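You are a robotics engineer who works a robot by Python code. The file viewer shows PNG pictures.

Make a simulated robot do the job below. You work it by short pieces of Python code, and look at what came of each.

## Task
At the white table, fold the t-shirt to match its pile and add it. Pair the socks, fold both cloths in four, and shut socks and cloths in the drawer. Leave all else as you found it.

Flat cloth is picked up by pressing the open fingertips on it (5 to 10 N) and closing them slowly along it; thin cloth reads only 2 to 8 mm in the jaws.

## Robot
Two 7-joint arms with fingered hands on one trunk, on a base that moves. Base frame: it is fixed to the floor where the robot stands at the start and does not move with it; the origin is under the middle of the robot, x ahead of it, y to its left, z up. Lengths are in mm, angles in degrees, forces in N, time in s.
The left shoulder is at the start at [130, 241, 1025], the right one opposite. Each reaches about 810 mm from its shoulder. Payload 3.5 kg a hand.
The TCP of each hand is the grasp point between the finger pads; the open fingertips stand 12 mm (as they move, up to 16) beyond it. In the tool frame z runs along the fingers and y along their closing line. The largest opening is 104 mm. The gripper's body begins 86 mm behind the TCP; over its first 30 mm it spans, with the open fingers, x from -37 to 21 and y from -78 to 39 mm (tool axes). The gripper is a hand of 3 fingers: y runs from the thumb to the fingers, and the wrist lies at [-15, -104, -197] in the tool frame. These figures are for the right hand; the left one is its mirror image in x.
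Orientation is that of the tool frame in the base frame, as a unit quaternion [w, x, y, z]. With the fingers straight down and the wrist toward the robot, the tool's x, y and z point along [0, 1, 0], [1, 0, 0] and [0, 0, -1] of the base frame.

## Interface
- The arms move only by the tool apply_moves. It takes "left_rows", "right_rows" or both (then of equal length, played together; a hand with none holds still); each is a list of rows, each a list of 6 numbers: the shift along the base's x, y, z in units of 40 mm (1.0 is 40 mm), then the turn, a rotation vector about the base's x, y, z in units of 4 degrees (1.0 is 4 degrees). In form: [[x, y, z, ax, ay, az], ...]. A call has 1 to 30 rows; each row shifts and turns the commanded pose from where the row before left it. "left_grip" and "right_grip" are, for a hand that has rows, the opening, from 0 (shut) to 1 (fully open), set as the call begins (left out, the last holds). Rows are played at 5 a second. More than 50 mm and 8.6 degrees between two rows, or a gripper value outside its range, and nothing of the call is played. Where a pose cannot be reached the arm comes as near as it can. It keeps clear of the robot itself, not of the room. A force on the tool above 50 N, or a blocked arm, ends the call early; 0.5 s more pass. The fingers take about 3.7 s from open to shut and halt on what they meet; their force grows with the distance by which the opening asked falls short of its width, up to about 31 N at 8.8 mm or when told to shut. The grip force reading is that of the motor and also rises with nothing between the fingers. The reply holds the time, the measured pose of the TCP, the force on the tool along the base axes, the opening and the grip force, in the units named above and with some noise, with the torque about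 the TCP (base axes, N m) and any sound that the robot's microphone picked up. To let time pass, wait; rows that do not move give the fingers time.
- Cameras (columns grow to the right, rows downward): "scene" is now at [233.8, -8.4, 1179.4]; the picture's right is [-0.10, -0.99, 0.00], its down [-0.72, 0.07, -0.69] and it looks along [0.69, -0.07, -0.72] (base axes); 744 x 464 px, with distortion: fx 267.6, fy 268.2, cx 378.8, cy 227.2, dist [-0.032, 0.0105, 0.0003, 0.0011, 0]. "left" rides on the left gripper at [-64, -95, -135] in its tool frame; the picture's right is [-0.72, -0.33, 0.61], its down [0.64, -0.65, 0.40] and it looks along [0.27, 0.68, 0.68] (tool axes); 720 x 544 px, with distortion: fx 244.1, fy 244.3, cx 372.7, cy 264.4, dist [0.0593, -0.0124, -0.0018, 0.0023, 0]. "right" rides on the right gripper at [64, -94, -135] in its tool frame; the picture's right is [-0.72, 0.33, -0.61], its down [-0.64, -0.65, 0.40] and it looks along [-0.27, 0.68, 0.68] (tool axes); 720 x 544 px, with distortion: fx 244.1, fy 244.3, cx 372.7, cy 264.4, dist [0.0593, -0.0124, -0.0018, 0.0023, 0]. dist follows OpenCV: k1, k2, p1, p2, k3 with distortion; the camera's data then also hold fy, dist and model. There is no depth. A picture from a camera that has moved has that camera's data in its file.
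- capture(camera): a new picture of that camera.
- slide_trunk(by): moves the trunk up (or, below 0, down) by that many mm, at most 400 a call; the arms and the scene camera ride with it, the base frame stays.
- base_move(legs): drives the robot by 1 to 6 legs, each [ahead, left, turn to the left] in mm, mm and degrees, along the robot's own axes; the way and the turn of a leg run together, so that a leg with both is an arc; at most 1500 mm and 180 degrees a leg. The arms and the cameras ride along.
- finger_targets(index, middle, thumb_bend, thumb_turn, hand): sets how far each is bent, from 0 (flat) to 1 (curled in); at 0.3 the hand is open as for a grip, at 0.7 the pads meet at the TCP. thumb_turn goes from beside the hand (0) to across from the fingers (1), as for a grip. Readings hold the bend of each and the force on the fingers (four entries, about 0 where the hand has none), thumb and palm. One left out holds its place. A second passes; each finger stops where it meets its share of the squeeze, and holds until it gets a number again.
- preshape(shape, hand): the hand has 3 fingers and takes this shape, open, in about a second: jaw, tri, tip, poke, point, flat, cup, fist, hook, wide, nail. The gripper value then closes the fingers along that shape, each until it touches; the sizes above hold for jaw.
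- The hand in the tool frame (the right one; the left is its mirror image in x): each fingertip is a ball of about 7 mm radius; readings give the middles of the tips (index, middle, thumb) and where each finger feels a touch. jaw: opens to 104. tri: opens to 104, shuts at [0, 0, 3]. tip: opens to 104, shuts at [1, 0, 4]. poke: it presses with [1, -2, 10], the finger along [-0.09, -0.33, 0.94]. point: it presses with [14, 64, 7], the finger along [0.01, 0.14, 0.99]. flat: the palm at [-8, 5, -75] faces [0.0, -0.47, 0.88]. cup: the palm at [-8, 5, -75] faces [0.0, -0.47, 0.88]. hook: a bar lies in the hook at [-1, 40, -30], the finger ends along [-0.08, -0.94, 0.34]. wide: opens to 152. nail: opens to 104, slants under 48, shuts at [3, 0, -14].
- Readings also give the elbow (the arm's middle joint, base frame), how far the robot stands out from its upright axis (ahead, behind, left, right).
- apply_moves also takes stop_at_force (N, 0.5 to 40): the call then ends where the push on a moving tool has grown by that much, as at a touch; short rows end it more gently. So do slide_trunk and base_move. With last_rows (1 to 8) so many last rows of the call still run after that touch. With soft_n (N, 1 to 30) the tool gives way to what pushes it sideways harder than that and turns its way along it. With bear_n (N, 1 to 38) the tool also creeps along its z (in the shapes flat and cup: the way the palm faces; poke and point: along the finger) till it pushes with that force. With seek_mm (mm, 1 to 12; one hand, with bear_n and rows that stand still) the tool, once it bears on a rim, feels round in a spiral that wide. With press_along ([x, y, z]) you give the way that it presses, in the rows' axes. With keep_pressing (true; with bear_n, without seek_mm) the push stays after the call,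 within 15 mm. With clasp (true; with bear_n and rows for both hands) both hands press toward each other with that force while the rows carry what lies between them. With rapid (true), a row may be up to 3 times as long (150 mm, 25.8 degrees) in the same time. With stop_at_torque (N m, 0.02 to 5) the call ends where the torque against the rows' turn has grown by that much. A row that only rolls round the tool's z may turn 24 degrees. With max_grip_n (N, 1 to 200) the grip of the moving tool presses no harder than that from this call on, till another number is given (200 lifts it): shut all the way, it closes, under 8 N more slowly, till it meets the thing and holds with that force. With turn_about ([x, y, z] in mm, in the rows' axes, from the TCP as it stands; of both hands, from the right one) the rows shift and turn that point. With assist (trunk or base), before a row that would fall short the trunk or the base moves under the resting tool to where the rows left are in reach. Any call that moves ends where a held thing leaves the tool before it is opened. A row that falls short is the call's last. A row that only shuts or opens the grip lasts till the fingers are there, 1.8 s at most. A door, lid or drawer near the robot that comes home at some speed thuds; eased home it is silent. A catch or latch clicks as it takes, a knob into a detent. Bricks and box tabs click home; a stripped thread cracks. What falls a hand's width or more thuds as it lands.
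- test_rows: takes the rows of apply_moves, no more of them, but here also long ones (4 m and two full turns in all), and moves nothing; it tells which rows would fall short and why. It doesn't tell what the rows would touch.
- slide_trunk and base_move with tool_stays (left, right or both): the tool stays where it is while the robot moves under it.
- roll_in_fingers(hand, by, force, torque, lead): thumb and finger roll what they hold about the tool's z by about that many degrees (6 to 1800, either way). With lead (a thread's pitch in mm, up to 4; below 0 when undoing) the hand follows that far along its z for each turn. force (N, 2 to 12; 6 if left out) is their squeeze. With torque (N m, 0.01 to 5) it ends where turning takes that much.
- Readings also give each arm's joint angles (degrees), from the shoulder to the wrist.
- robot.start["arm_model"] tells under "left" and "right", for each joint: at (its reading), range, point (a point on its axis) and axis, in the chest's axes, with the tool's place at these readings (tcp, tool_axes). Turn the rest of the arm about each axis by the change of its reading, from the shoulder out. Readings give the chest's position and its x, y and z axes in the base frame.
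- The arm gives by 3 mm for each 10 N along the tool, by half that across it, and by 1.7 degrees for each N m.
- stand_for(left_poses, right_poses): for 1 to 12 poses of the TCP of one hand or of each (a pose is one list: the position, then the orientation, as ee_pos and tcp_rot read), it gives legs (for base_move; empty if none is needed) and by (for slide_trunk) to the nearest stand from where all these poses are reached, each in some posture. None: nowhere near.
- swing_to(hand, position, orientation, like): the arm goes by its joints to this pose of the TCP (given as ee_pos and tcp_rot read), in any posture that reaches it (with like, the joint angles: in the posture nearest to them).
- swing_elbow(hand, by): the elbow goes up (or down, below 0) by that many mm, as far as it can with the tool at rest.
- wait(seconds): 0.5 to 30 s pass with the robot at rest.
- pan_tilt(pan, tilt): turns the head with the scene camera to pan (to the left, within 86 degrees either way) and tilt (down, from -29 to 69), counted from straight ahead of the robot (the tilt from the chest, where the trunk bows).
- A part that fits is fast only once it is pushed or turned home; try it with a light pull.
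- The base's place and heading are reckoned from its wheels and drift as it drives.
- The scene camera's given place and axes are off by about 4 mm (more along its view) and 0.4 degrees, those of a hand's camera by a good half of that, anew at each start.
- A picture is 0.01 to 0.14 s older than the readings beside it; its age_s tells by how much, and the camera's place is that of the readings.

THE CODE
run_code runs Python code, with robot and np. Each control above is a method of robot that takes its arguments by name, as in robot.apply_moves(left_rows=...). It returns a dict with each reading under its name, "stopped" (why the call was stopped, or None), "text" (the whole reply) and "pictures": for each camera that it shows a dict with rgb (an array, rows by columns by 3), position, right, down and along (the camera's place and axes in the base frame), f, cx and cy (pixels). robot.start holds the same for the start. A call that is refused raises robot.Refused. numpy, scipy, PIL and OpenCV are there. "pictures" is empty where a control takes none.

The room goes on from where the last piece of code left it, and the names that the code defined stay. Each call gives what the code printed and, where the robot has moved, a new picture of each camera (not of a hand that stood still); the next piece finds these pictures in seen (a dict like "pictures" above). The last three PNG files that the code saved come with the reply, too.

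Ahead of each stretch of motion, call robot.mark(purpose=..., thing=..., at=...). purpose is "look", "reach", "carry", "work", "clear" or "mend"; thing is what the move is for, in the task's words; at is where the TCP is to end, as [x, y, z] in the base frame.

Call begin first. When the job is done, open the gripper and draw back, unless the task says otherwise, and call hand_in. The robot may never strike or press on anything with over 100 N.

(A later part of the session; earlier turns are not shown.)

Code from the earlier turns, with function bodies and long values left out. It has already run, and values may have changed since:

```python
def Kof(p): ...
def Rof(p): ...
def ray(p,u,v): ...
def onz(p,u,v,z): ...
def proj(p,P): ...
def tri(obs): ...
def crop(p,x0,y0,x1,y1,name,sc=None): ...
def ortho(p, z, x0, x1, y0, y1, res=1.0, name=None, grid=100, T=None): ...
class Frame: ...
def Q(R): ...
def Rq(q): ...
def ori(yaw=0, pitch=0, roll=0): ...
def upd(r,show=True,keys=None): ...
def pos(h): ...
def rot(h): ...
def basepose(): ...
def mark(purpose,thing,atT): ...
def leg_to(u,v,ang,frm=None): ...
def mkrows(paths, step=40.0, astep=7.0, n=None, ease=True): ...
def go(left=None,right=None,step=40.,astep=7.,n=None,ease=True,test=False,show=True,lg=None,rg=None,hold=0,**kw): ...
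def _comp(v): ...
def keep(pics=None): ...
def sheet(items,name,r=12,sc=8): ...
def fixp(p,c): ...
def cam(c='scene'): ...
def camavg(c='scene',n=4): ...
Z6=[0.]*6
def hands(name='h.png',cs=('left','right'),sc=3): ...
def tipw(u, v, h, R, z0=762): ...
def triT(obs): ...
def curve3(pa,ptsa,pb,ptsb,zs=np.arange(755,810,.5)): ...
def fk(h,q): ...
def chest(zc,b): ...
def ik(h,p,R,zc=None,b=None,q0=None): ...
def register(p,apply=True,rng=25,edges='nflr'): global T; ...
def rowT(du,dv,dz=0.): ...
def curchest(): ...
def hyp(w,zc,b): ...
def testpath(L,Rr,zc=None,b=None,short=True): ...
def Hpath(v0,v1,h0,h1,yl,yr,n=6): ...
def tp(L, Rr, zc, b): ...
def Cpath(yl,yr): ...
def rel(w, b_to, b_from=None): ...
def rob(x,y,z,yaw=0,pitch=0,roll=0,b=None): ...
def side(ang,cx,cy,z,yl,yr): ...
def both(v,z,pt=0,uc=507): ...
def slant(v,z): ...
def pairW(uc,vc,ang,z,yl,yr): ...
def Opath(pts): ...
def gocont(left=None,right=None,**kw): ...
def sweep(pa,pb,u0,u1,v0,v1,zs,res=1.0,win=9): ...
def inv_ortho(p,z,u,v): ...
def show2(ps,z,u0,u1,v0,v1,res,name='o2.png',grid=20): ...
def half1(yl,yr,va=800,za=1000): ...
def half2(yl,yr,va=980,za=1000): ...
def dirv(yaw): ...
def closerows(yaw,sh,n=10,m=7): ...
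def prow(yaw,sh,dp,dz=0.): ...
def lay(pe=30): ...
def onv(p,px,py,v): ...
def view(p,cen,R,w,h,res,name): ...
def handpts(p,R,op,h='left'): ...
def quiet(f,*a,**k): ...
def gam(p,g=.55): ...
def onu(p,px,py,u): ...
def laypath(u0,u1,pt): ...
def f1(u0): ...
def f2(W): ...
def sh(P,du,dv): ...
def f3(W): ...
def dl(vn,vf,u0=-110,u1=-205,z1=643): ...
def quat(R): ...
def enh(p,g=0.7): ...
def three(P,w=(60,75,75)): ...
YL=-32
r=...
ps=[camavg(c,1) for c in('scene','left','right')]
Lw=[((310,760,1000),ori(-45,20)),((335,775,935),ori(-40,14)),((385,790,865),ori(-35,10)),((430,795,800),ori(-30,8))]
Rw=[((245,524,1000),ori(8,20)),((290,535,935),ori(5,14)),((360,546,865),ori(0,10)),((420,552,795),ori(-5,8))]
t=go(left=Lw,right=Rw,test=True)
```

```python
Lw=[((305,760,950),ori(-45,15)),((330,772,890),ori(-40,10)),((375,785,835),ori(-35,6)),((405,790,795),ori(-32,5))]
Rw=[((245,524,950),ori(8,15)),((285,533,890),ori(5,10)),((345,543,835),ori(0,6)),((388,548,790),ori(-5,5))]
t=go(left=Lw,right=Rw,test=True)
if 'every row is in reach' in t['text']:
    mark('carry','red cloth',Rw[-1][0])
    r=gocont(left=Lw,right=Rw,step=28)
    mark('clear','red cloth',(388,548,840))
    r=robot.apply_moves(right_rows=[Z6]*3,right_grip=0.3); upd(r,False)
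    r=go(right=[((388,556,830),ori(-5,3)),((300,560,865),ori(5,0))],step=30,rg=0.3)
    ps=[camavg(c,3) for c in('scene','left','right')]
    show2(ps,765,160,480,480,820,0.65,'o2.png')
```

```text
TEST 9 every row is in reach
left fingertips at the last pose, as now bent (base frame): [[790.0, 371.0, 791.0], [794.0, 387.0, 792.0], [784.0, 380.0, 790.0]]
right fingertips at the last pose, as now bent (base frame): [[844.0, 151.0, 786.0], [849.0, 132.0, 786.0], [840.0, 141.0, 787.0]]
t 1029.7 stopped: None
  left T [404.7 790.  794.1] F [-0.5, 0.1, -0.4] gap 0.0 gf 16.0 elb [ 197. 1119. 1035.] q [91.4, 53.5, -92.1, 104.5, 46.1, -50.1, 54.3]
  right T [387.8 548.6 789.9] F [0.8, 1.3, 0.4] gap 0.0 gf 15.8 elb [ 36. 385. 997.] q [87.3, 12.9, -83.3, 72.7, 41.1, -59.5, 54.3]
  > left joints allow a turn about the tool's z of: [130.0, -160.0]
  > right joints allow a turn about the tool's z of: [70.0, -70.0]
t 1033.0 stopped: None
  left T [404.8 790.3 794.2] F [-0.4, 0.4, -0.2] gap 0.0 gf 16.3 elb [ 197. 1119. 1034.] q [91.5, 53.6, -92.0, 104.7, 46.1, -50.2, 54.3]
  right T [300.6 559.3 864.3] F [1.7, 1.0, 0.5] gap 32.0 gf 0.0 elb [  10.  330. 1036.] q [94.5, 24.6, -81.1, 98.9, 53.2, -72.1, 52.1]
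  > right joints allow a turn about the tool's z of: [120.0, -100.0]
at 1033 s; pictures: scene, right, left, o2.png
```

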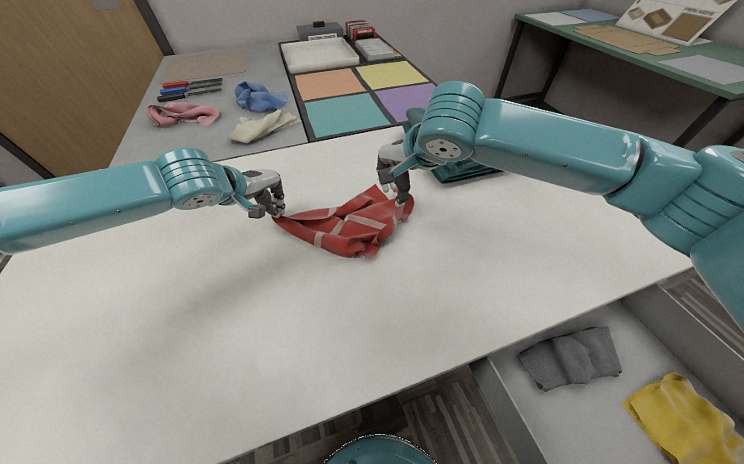

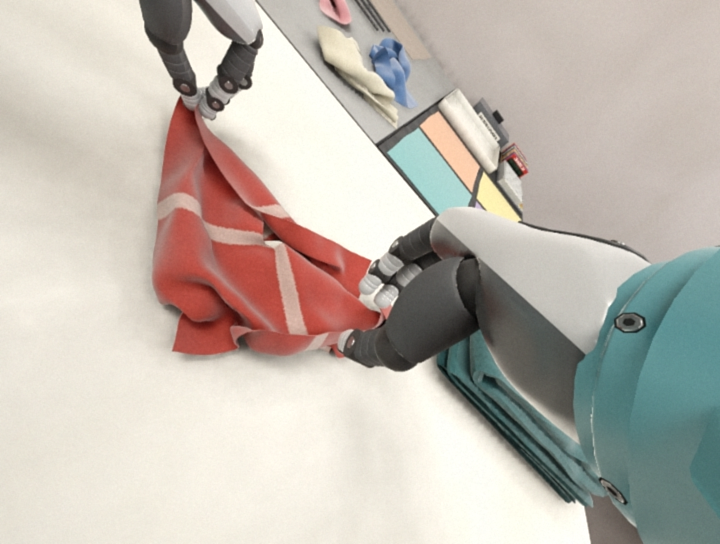

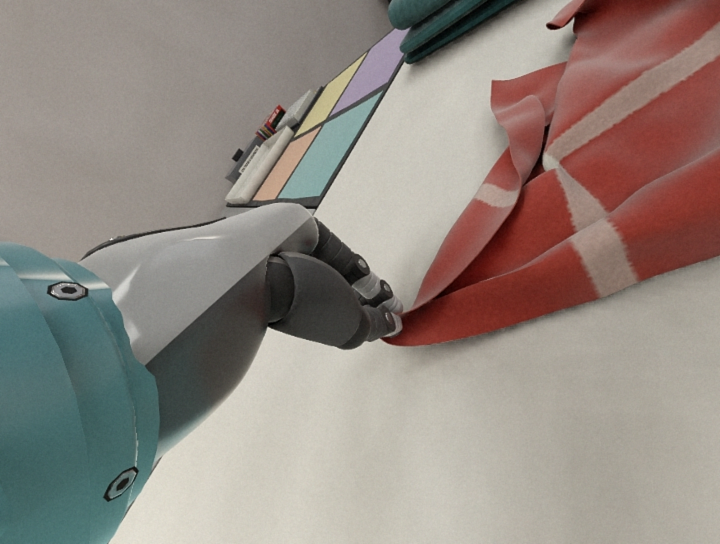

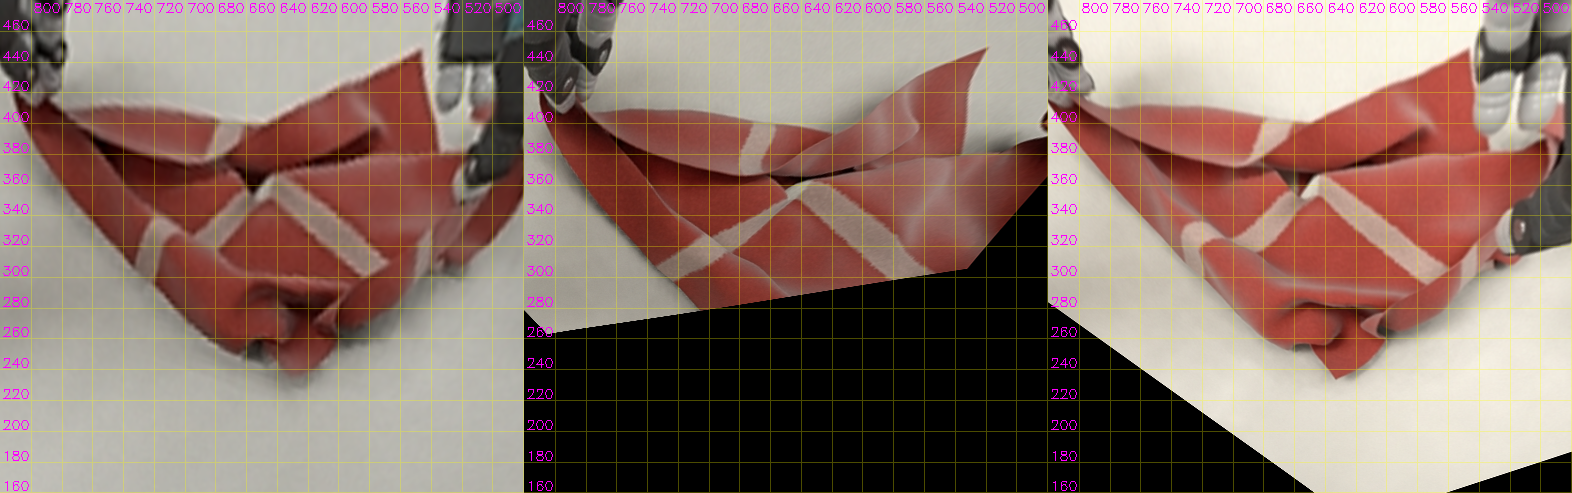

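```python
three((420,560,770),(35,70,60))
```

```text
at 1033 s; pictures: l.png, r.png, s.png
```

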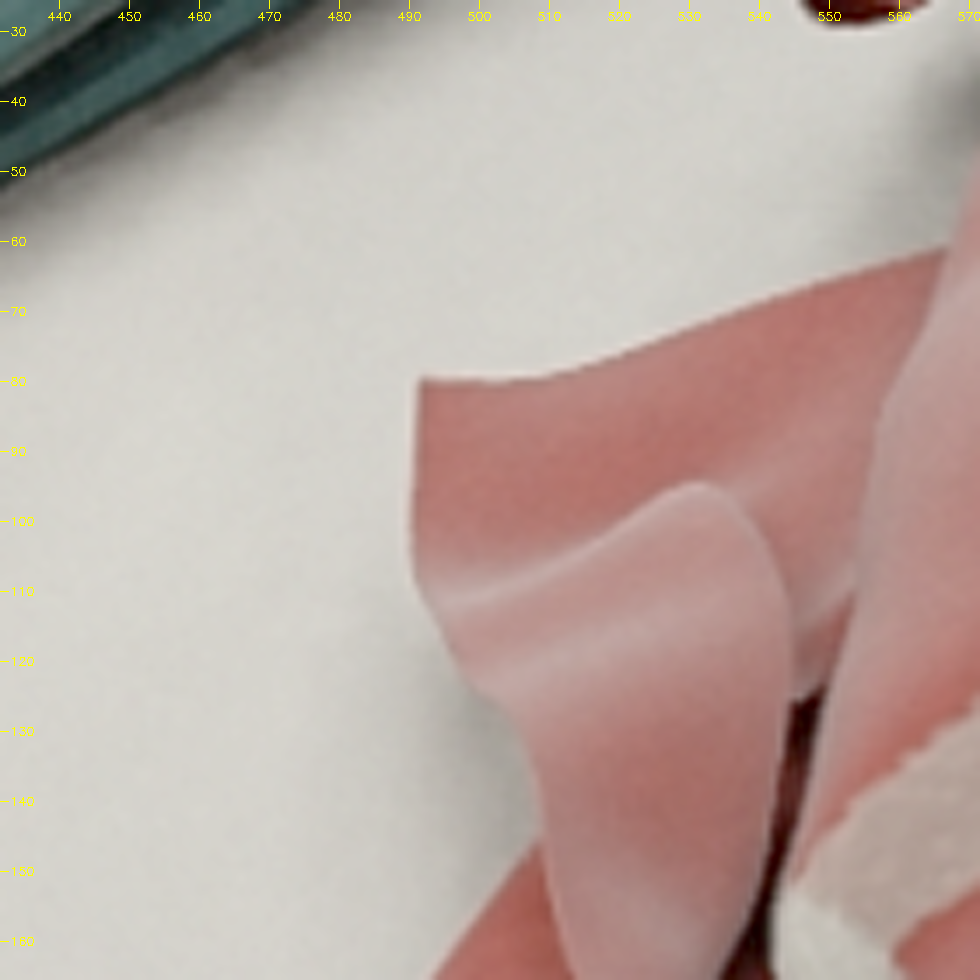

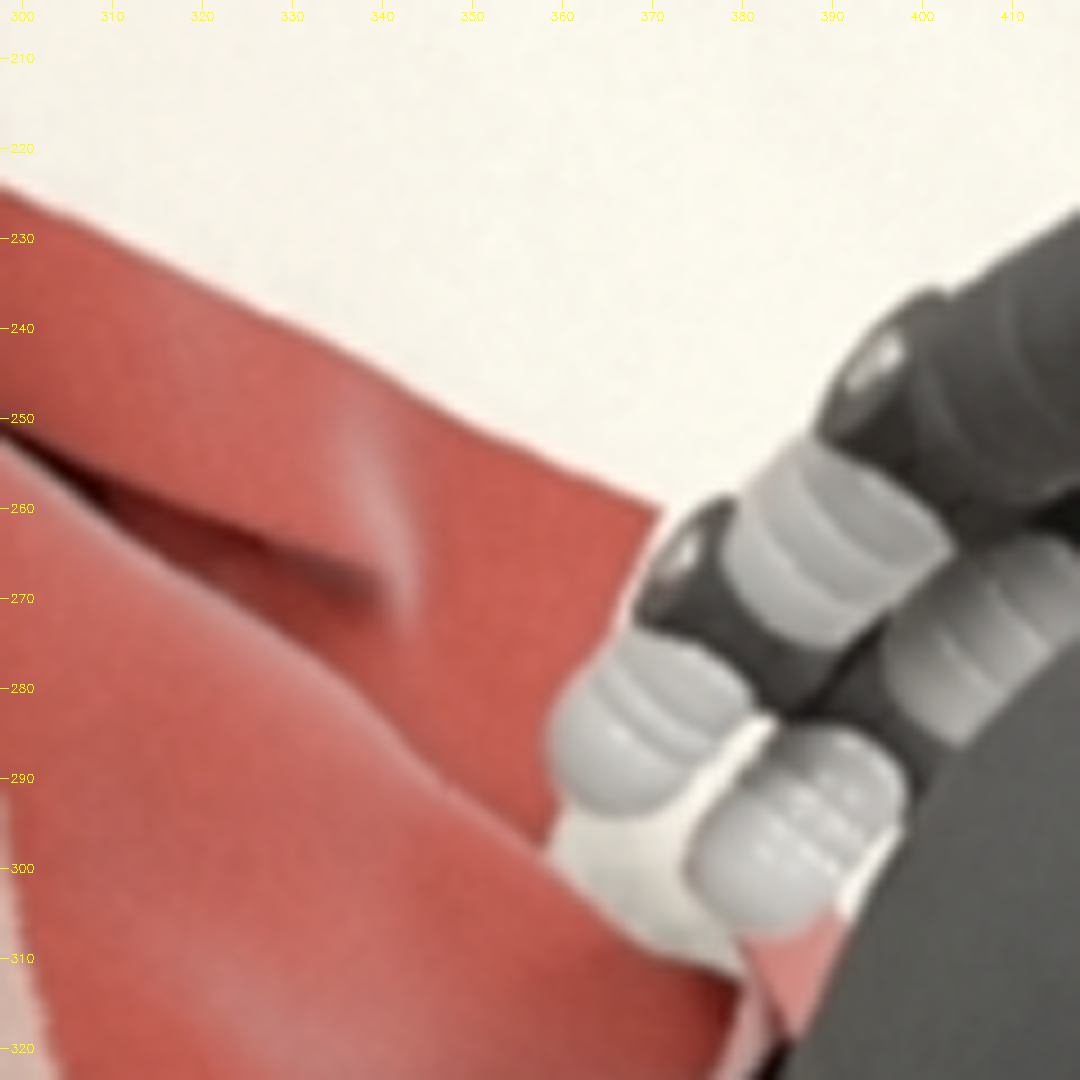

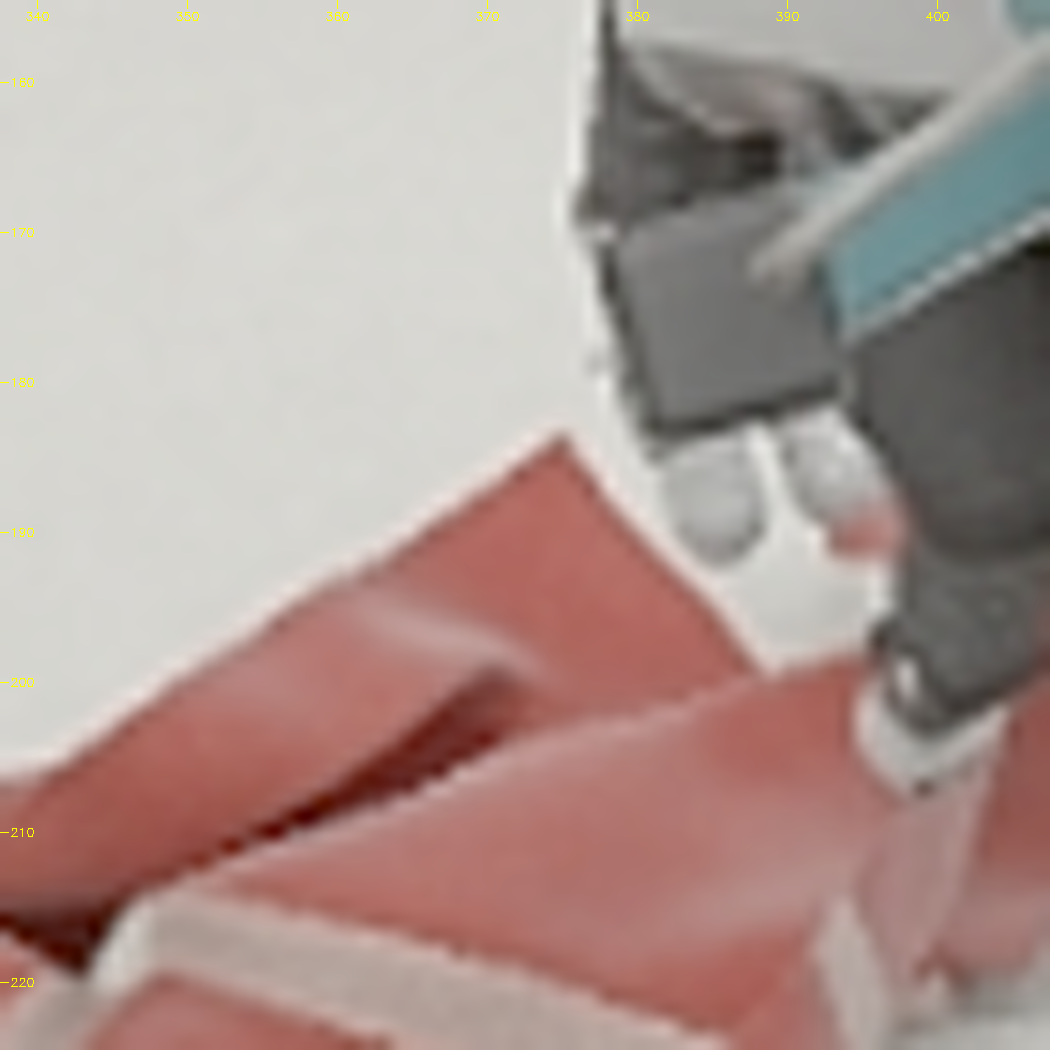

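```python
C=triT([(ps[0],375,183.3),(ps[1],491.5,79.7),(ps[2],371,260)]); print(C)
YR=-14; c=C[0]
P=np.array([c[0]-31,c[1]+10.5,0]); print(P)
Rw=[(P+[-20,0,835],ori(-8)),(P+[0,0,800],ori(YR)),(P+[0,0,776],ori(YR))]
t=go(right=Rw,test=True)
if 'every row is in reach' in t['text']:
    mark('reach','red cloth',Rw[-1][0])
    r=go(right=Rw,step=28,rg=0.28,show=False)
    r=robot.apply_moves(right_rows=[Z6]*4,bear_n=6); upd(r)
    hands('h0.png')
```

```text
(array([428.3, 552.8, 783.8]), [0.7, 0.5, 0.4])
[397.3 563.3   0. ]
TEST 5 every row is in reach
right fingertips at the last pose, as now bent (base frame): [[871.0, 166.0, 773.0], [872.0, 149.0, 773.0], [825.0, 158.0, 774.0]]
t 1035.7 stopped: stopped in row 1 (right hand): the held thing left the tool; the commanded pose is now the measured one
  left T [404.7 790.2 794.3] F [-0.2, 0.3, -0.4] gap 0.0 gf 16.3 elb [ 197. 1119. 1034.] q [91.5, 53.6, -92.0, 104.8, 46.1, -50.3, 54.3]
  right T [396.8 563.8 776.6] F [1.7, 0.9, 0.7] gap 27.7 gf 0.1 elb [  56.  429. 1003.] q [89.0, 3.9, -85.3, 60.6, 44.0, -64.4, 59.2]
  > right joints allow a turn about the tool's z of: [40.0, -60.0]
  > stopped in row 1 (right hand): the held thing left the tool; the commanded pose is now the measured one
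at 1036 s; pictures: scene, right, h0.png
```

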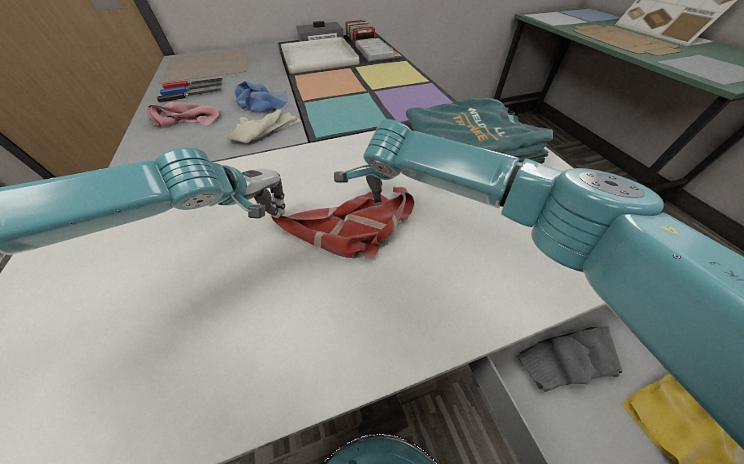

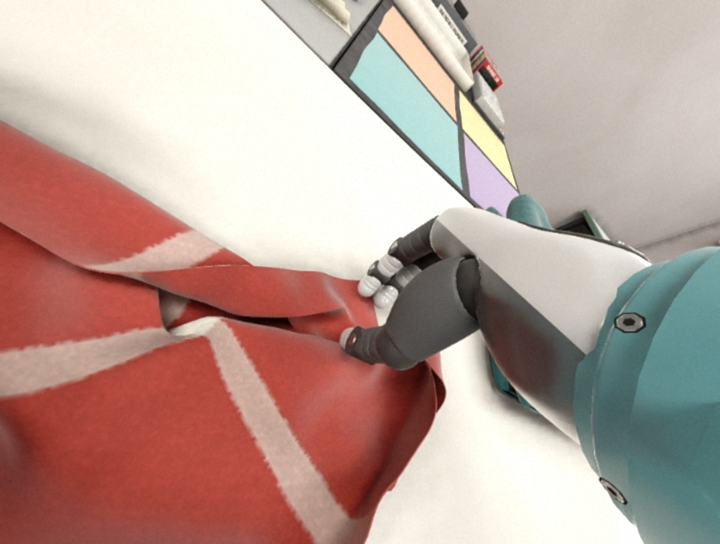

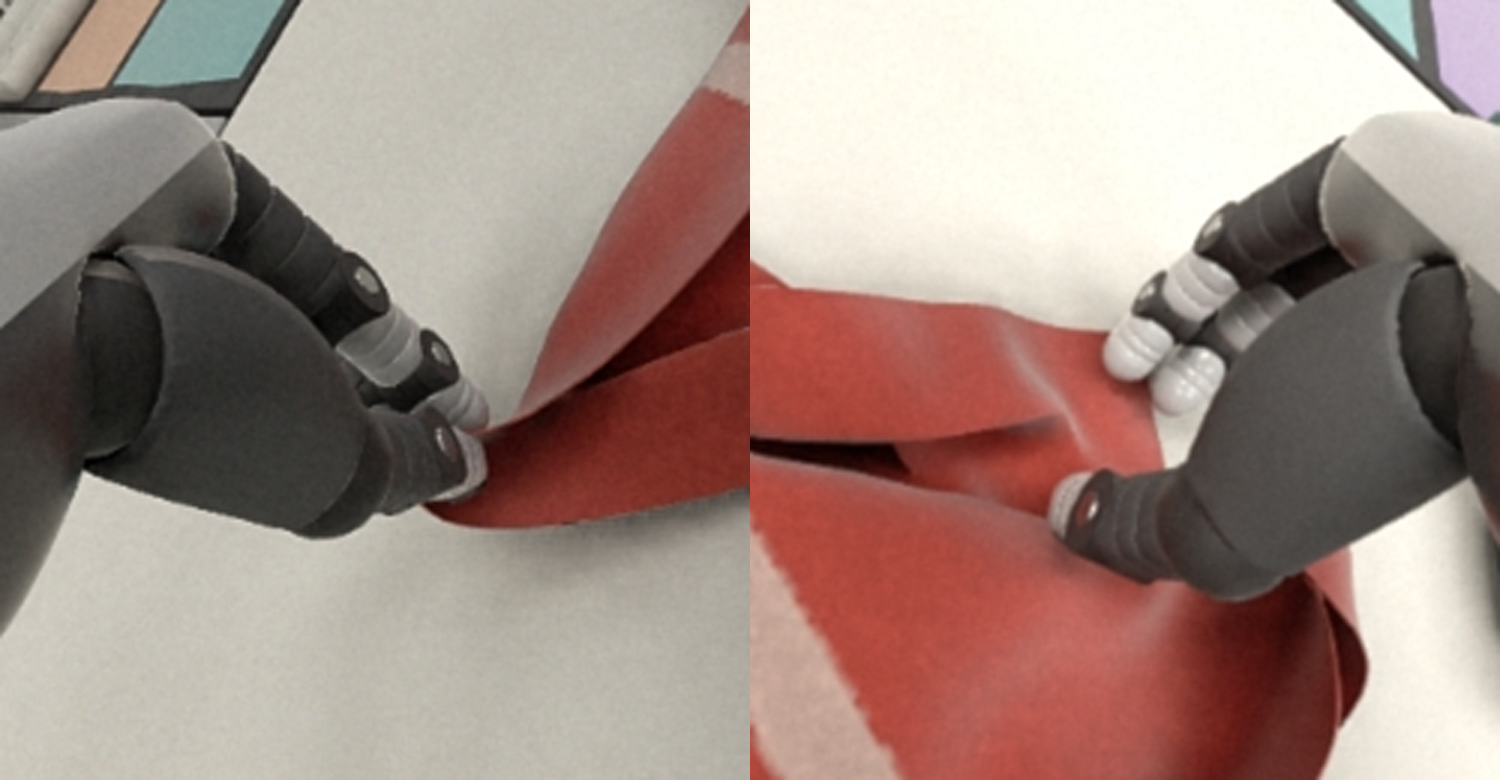

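```python
p0=pos('right')
r=go(right=[(p0+[4,3,5],ori(YR)),(p0+[8,5,-1],ori(YR))],step=8,show=False,rg=0.24)
r=robot.apply_moves(right_rows=[Z6]*4,bear_n=6); upd(r)
ps=[camavg(c,3) for c in('scene','left','right')]
three((405,565,770),(35,70,60))
```

```text
t 1037.7 stopped: None
  left T [404.4 790.4 794.8] F [-0.7, 0.5, -0.4] gap 0.0 gf 15.9 elb [ 197. 1119. 1034.] q [91.5, 53.6, -92.0, 104.7, 46.1, -50.3, 54.3]
  right T [405.3 569.1 772.3] F [1.2, 0.4, 7.3] gap 25.6 gf 0.1 elb [  59.  441. 1000.] q [88.5, 1.4, -85.1, 56.4, 43.3, -62.6, 58.3]
  > left_mean force: [-0.55, 0.27, -0.41]
  > right_mean force: [1.63, 1.5, 1.87]
  > right joints allow a turn about the tool's z of: [40.0, -60.0]
at 1038 s; pictures: scene, right, l.png, r.png, s.png
```

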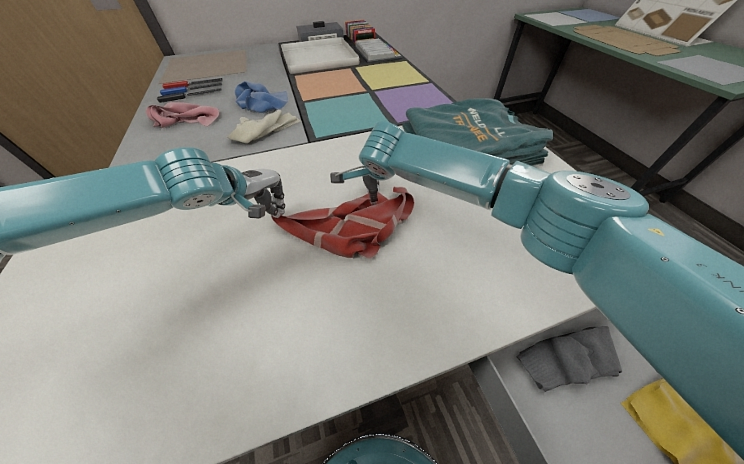

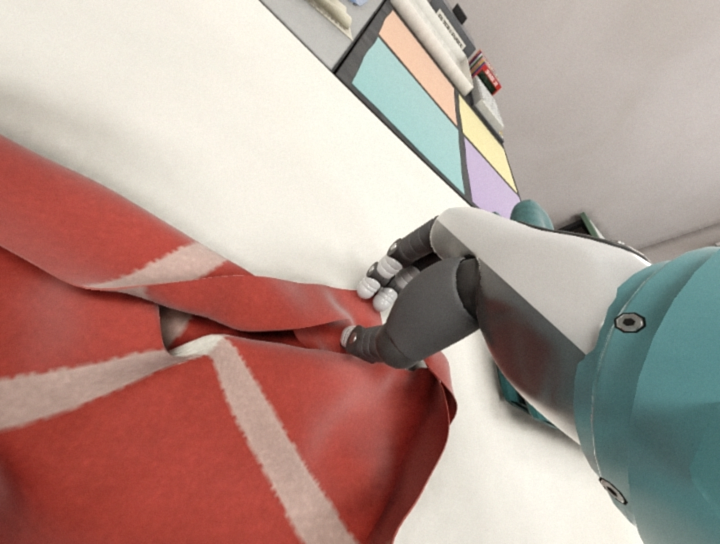

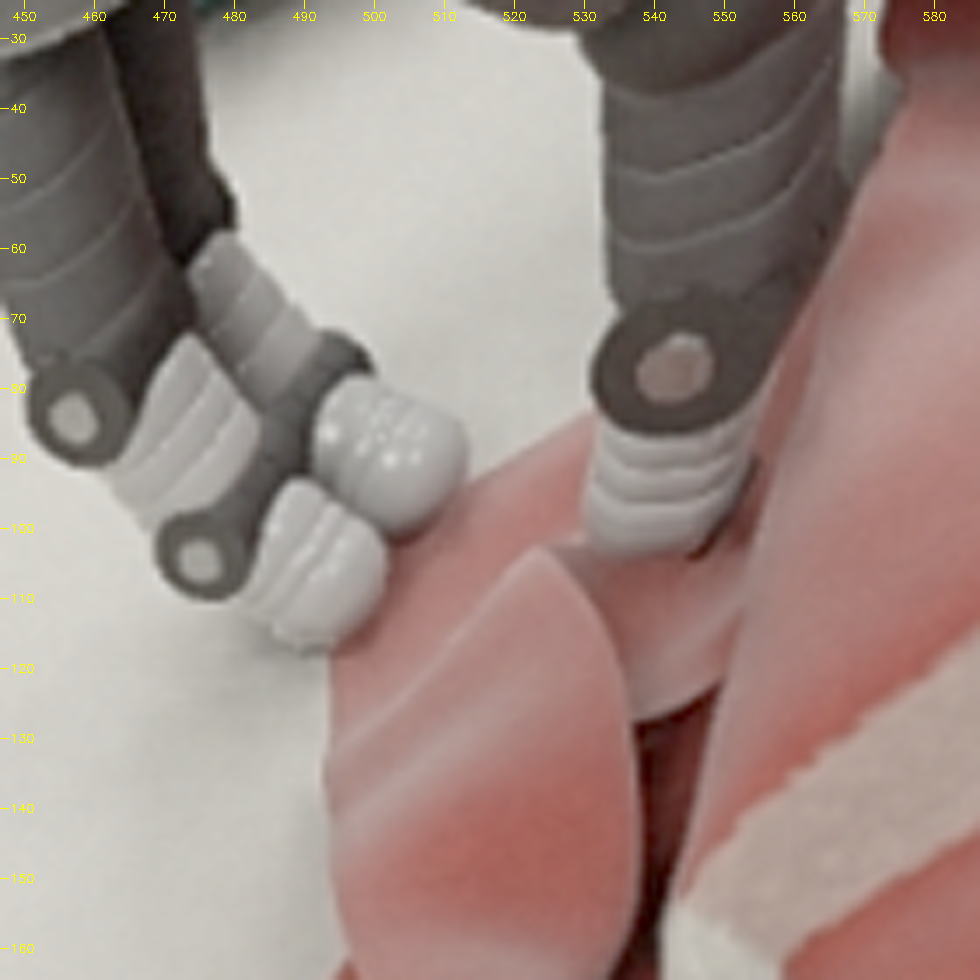

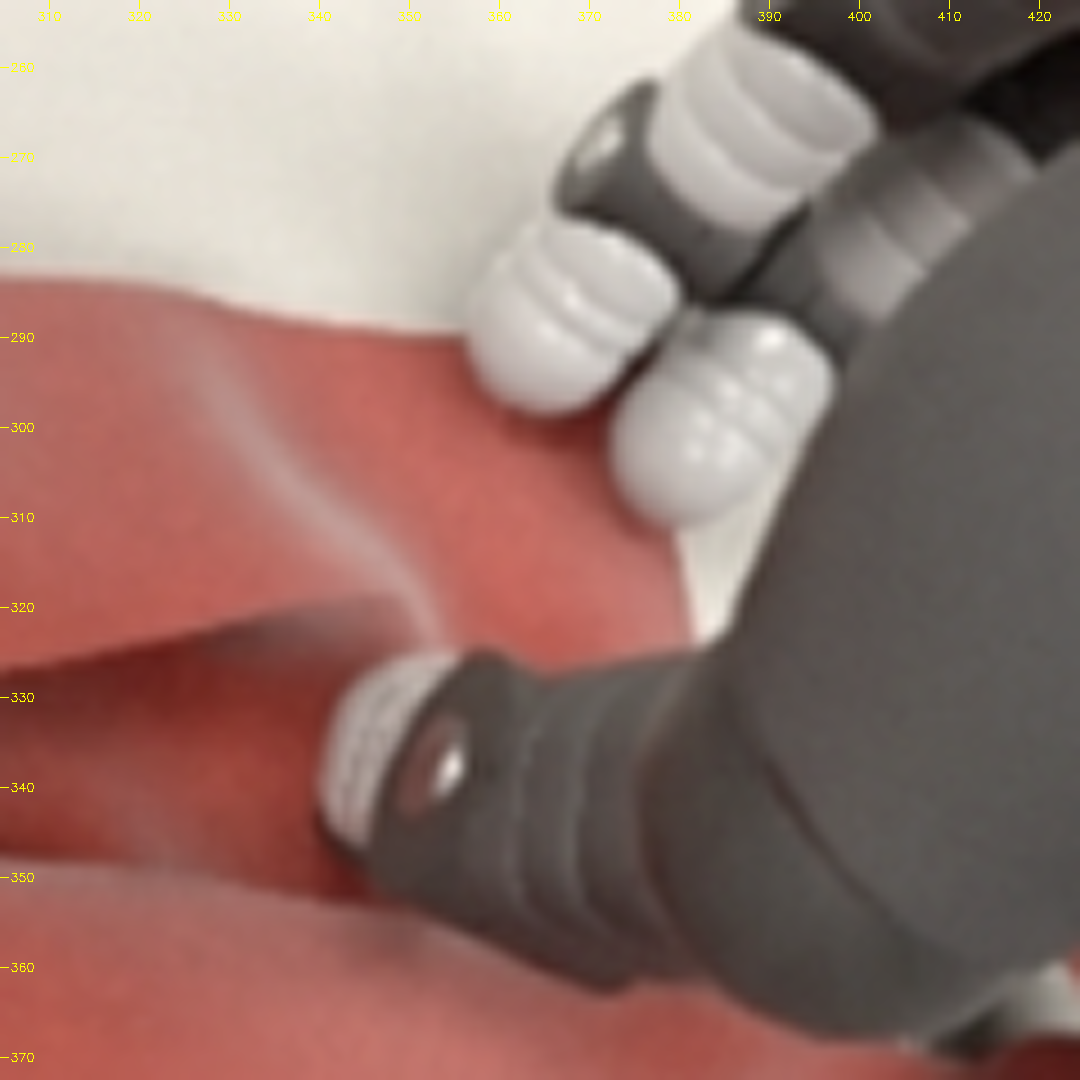

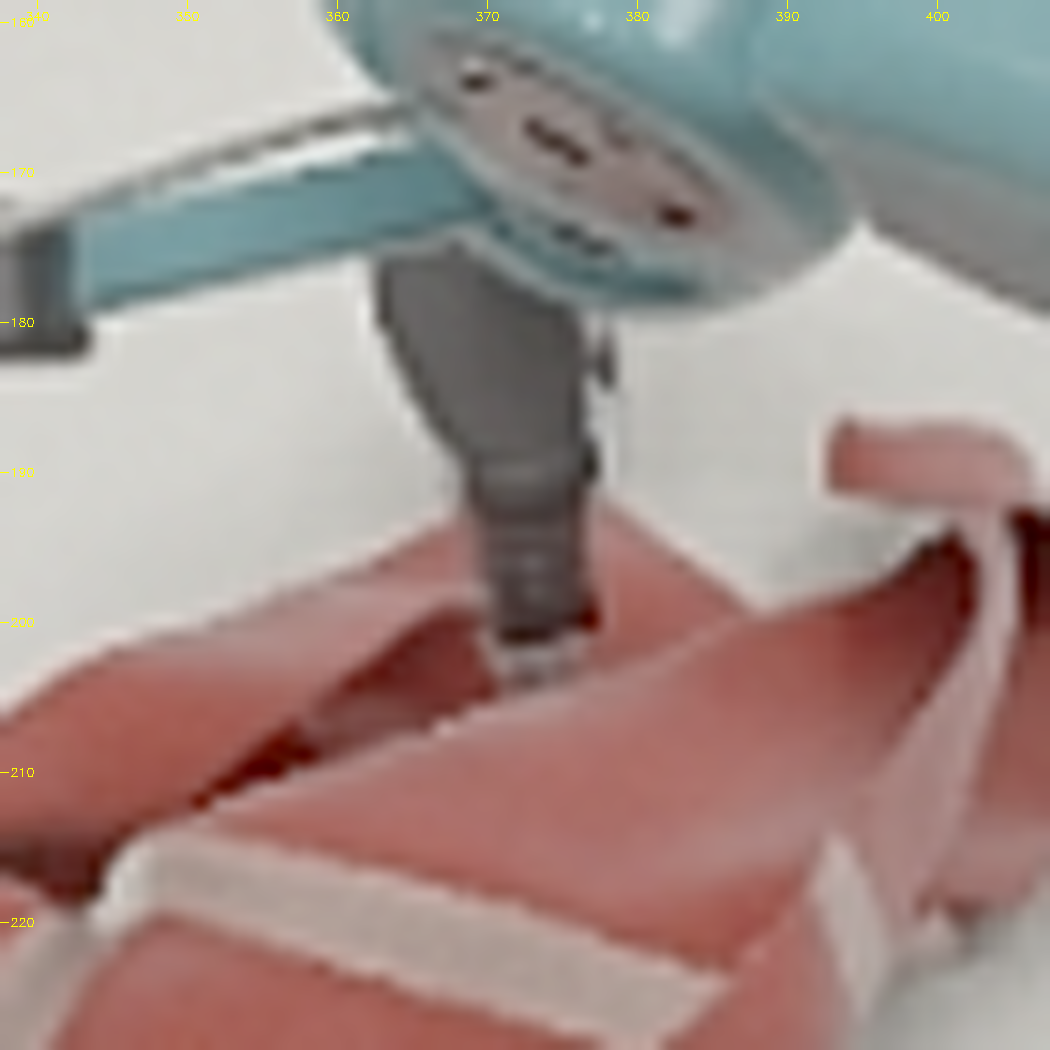

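```python
r=robot.apply_moves(right_rows=closerows(YR,9,9,6),bear_n=6,right_grip=0,max_grip_n=15); upd(r); print(r['right_fingertips'])
ps=[camavg(c,3) for c in('scene','left','right')]
three((412,565,770),(35,70,60))
```

```text
t 1039.8 stopped: None
  left T [404.5 790.4 794.6] F [-0.7, 0.0, 0.0] gap 0.0 gf 15.9 elb [ 197. 1119. 1034.] q [91.5, 53.6, -92.0, 104.8, 46.1, -50.3, 54.3]
  right T [413.4 566.7 773.3] F [1.4, 1.7, 6.2] gap 0.0 gf 15.2 elb [  61.  449. 1002.] q [88.8, -0.2, -84.5, 52.4, 44.2, -61.3, 56.0]
  > left_mean force: [-0.61, 0.27, -0.32]
  > right_mean force: [0.85, 1.38, 6.29]
  > right joints allow a turn about the tool's z of: [30.0, -50.0]
[[11.3, -1.1, 2.9], [-9.7, 3.2, 5.2], [0.7, -13.1, 3.8]]
at 1040 s; pictures: scene, right, l.png, r.png, s.png
```

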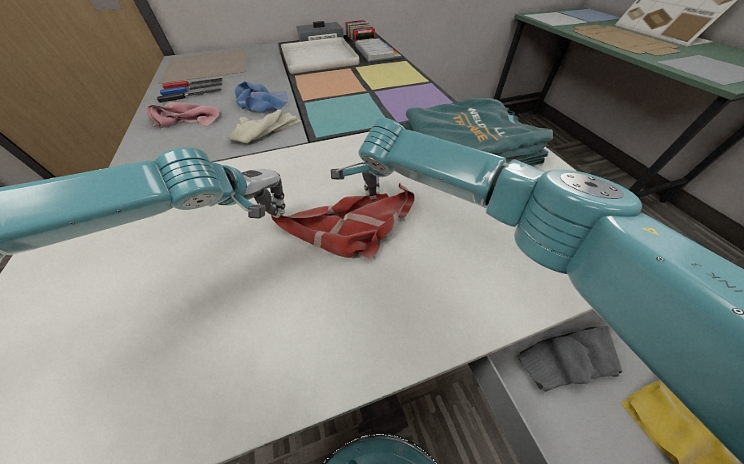

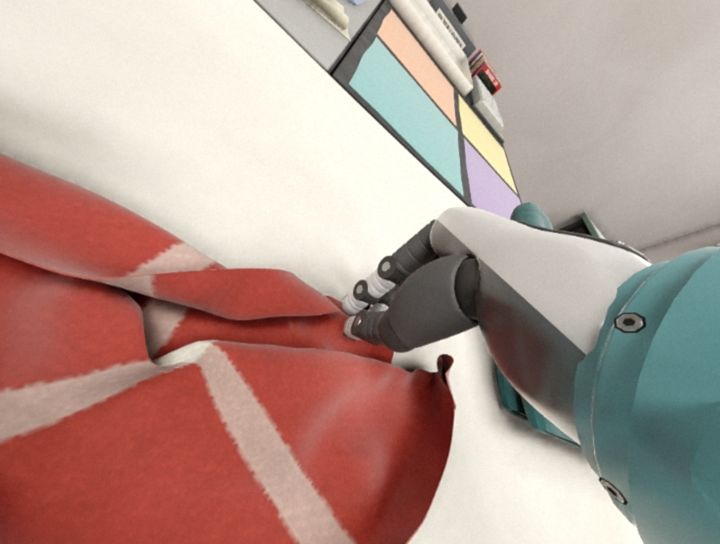

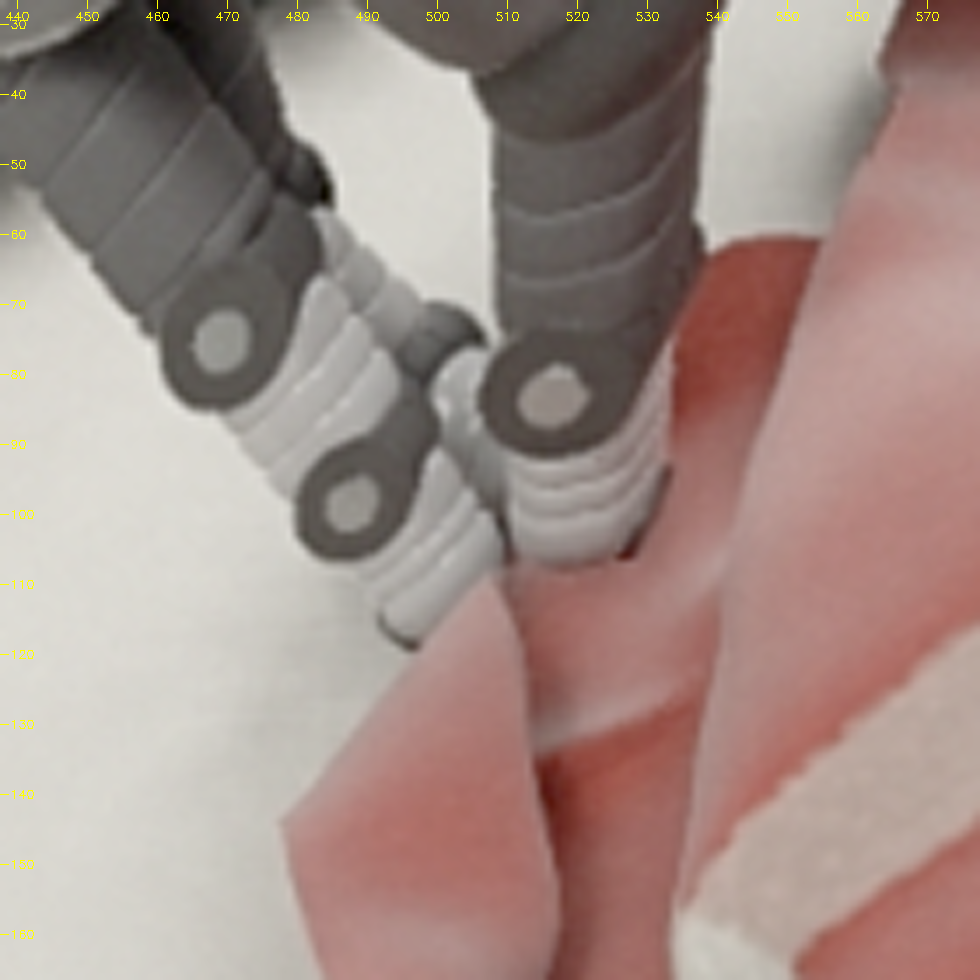

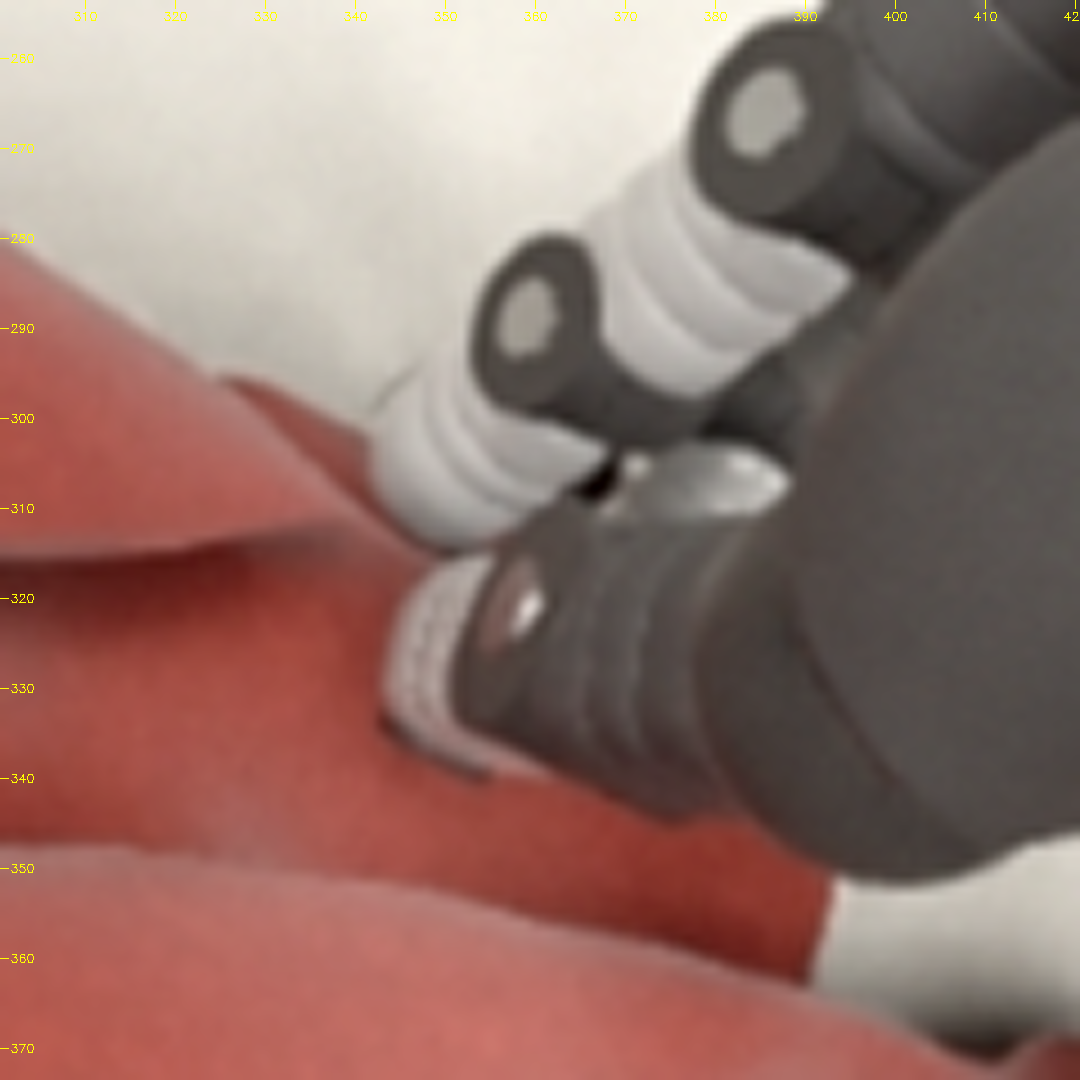

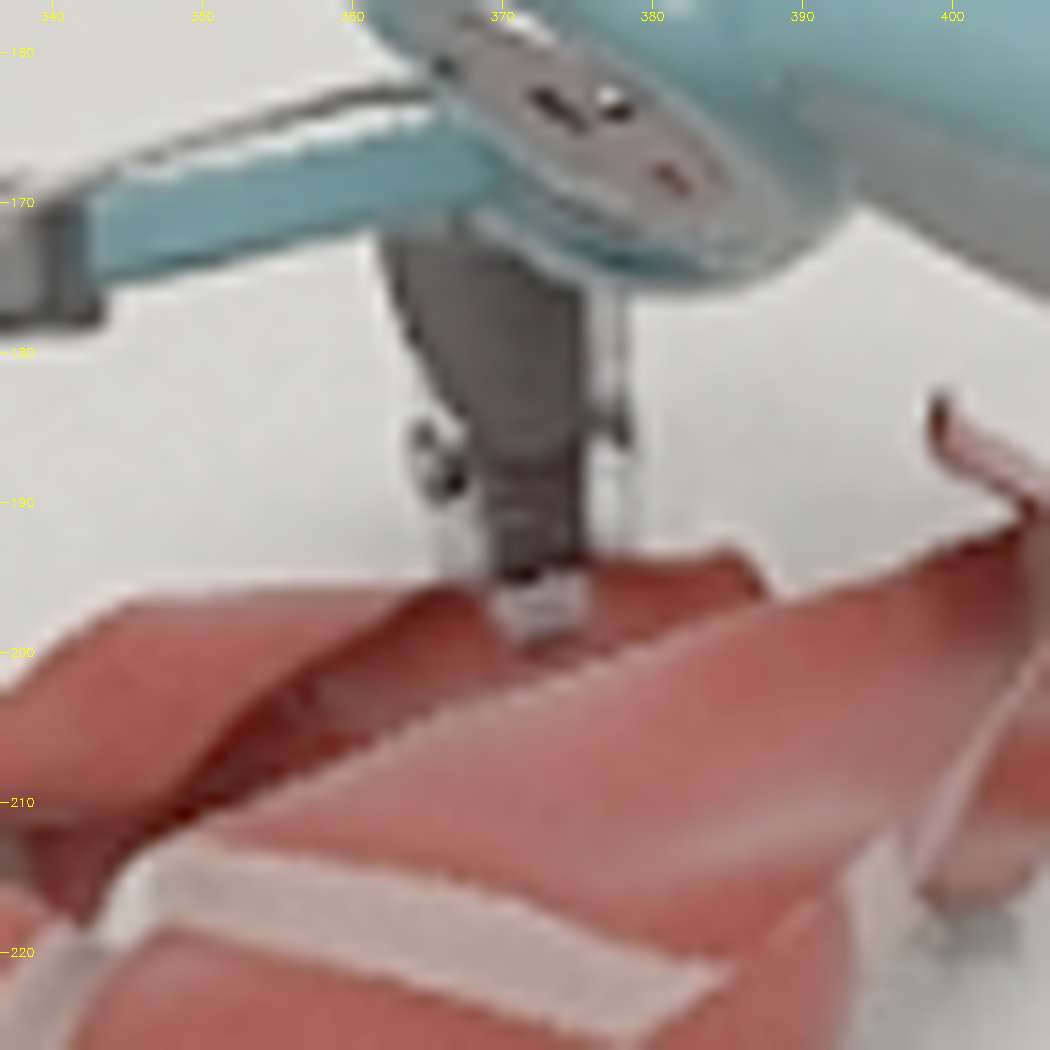

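```python
Lw=[((398,790,850),ori(-33,8)),rob(625,165,960,-18,22),rob(630,135,1105,-20,40)]
Rw=[((408,560,835),ori(-10,5)),rob(650,-75,955,15,22),rob(630,-110,1105,20,40)]
print([ (np.round(a[0]),np.round(b[0]),round(np.linalg.norm(np.array(a[0])-b[0]))) for a,b in zip(Lw,Rw)])
t=go(left=Lw,right=Rw,test=True)
if 'every row is in reach' in t['text']:
    mark('work','red cloth',Rw[-1][0])
    r=gocont(left=Lw,right=Rw,step=28); print(r['left_fingertips'],r['right_fingertips'])
    ps=[camavg(c,1) for c in('scene','left','right')]
    crop(enh(ps[0]),260,40,500,260,'s.png')
```

```text
[(array([398, 790, 850]), array([408, 560, 835]), 231), (array([400., 731., 960.]), array([344., 496., 955.]), 241), (array([ 395.,  701., 1105.]), array([ 314.,  470., 1105.]), 245)]
TEST 12 every row is in reach
left fingertips at the last pose, as now bent (base frame): [[809.0, 282.0, 1103.0], [813.0, 298.0, 1103.0], [805.0, 291.0, 1097.0]]
right fingertips at the last pose, as now bent (base frame): [[795.0, 56.0, 1099.0], [806.0, 37.0, 1100.0], [790.0, 44.0, 1091.0]]
t 1043.5 stopped: None
  left T [ 395.7  700.4 1104.7] F [-0.1, 0.8, -1.4] gap 0.0 gf 16.0 elb [ 205. 1109. 1108.] q [109.8, 51.5, -75.2, 117.2, 40.7, -54.9, 60.6]
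  right T [ 314.3  469.6 1102. ] F [-0.1, 1.1, -0.4] gap 0.0 gf 14.7 elb [ -70.  257. 1095.] q [105.2, 45.1, -69.9, 116.7, 37.2, -61.6, 60.9]
  > left joints allow a turn about the tool's z of: [30.0, -130.0]
  > right joints allow a turn about the tool's z of: [130.0, -200.0]
[[-5.9, 1.7, 3.9], [9.7, 1.5, 3.3], [0.9, -6.7, 3.7]] [[9.0, -3.9, 1.4], [-13.0, 2.6, 4.4], [-0.5, -5.2, 2.3]]
at 1044 s; pictures: scene, right, left, s.png
```

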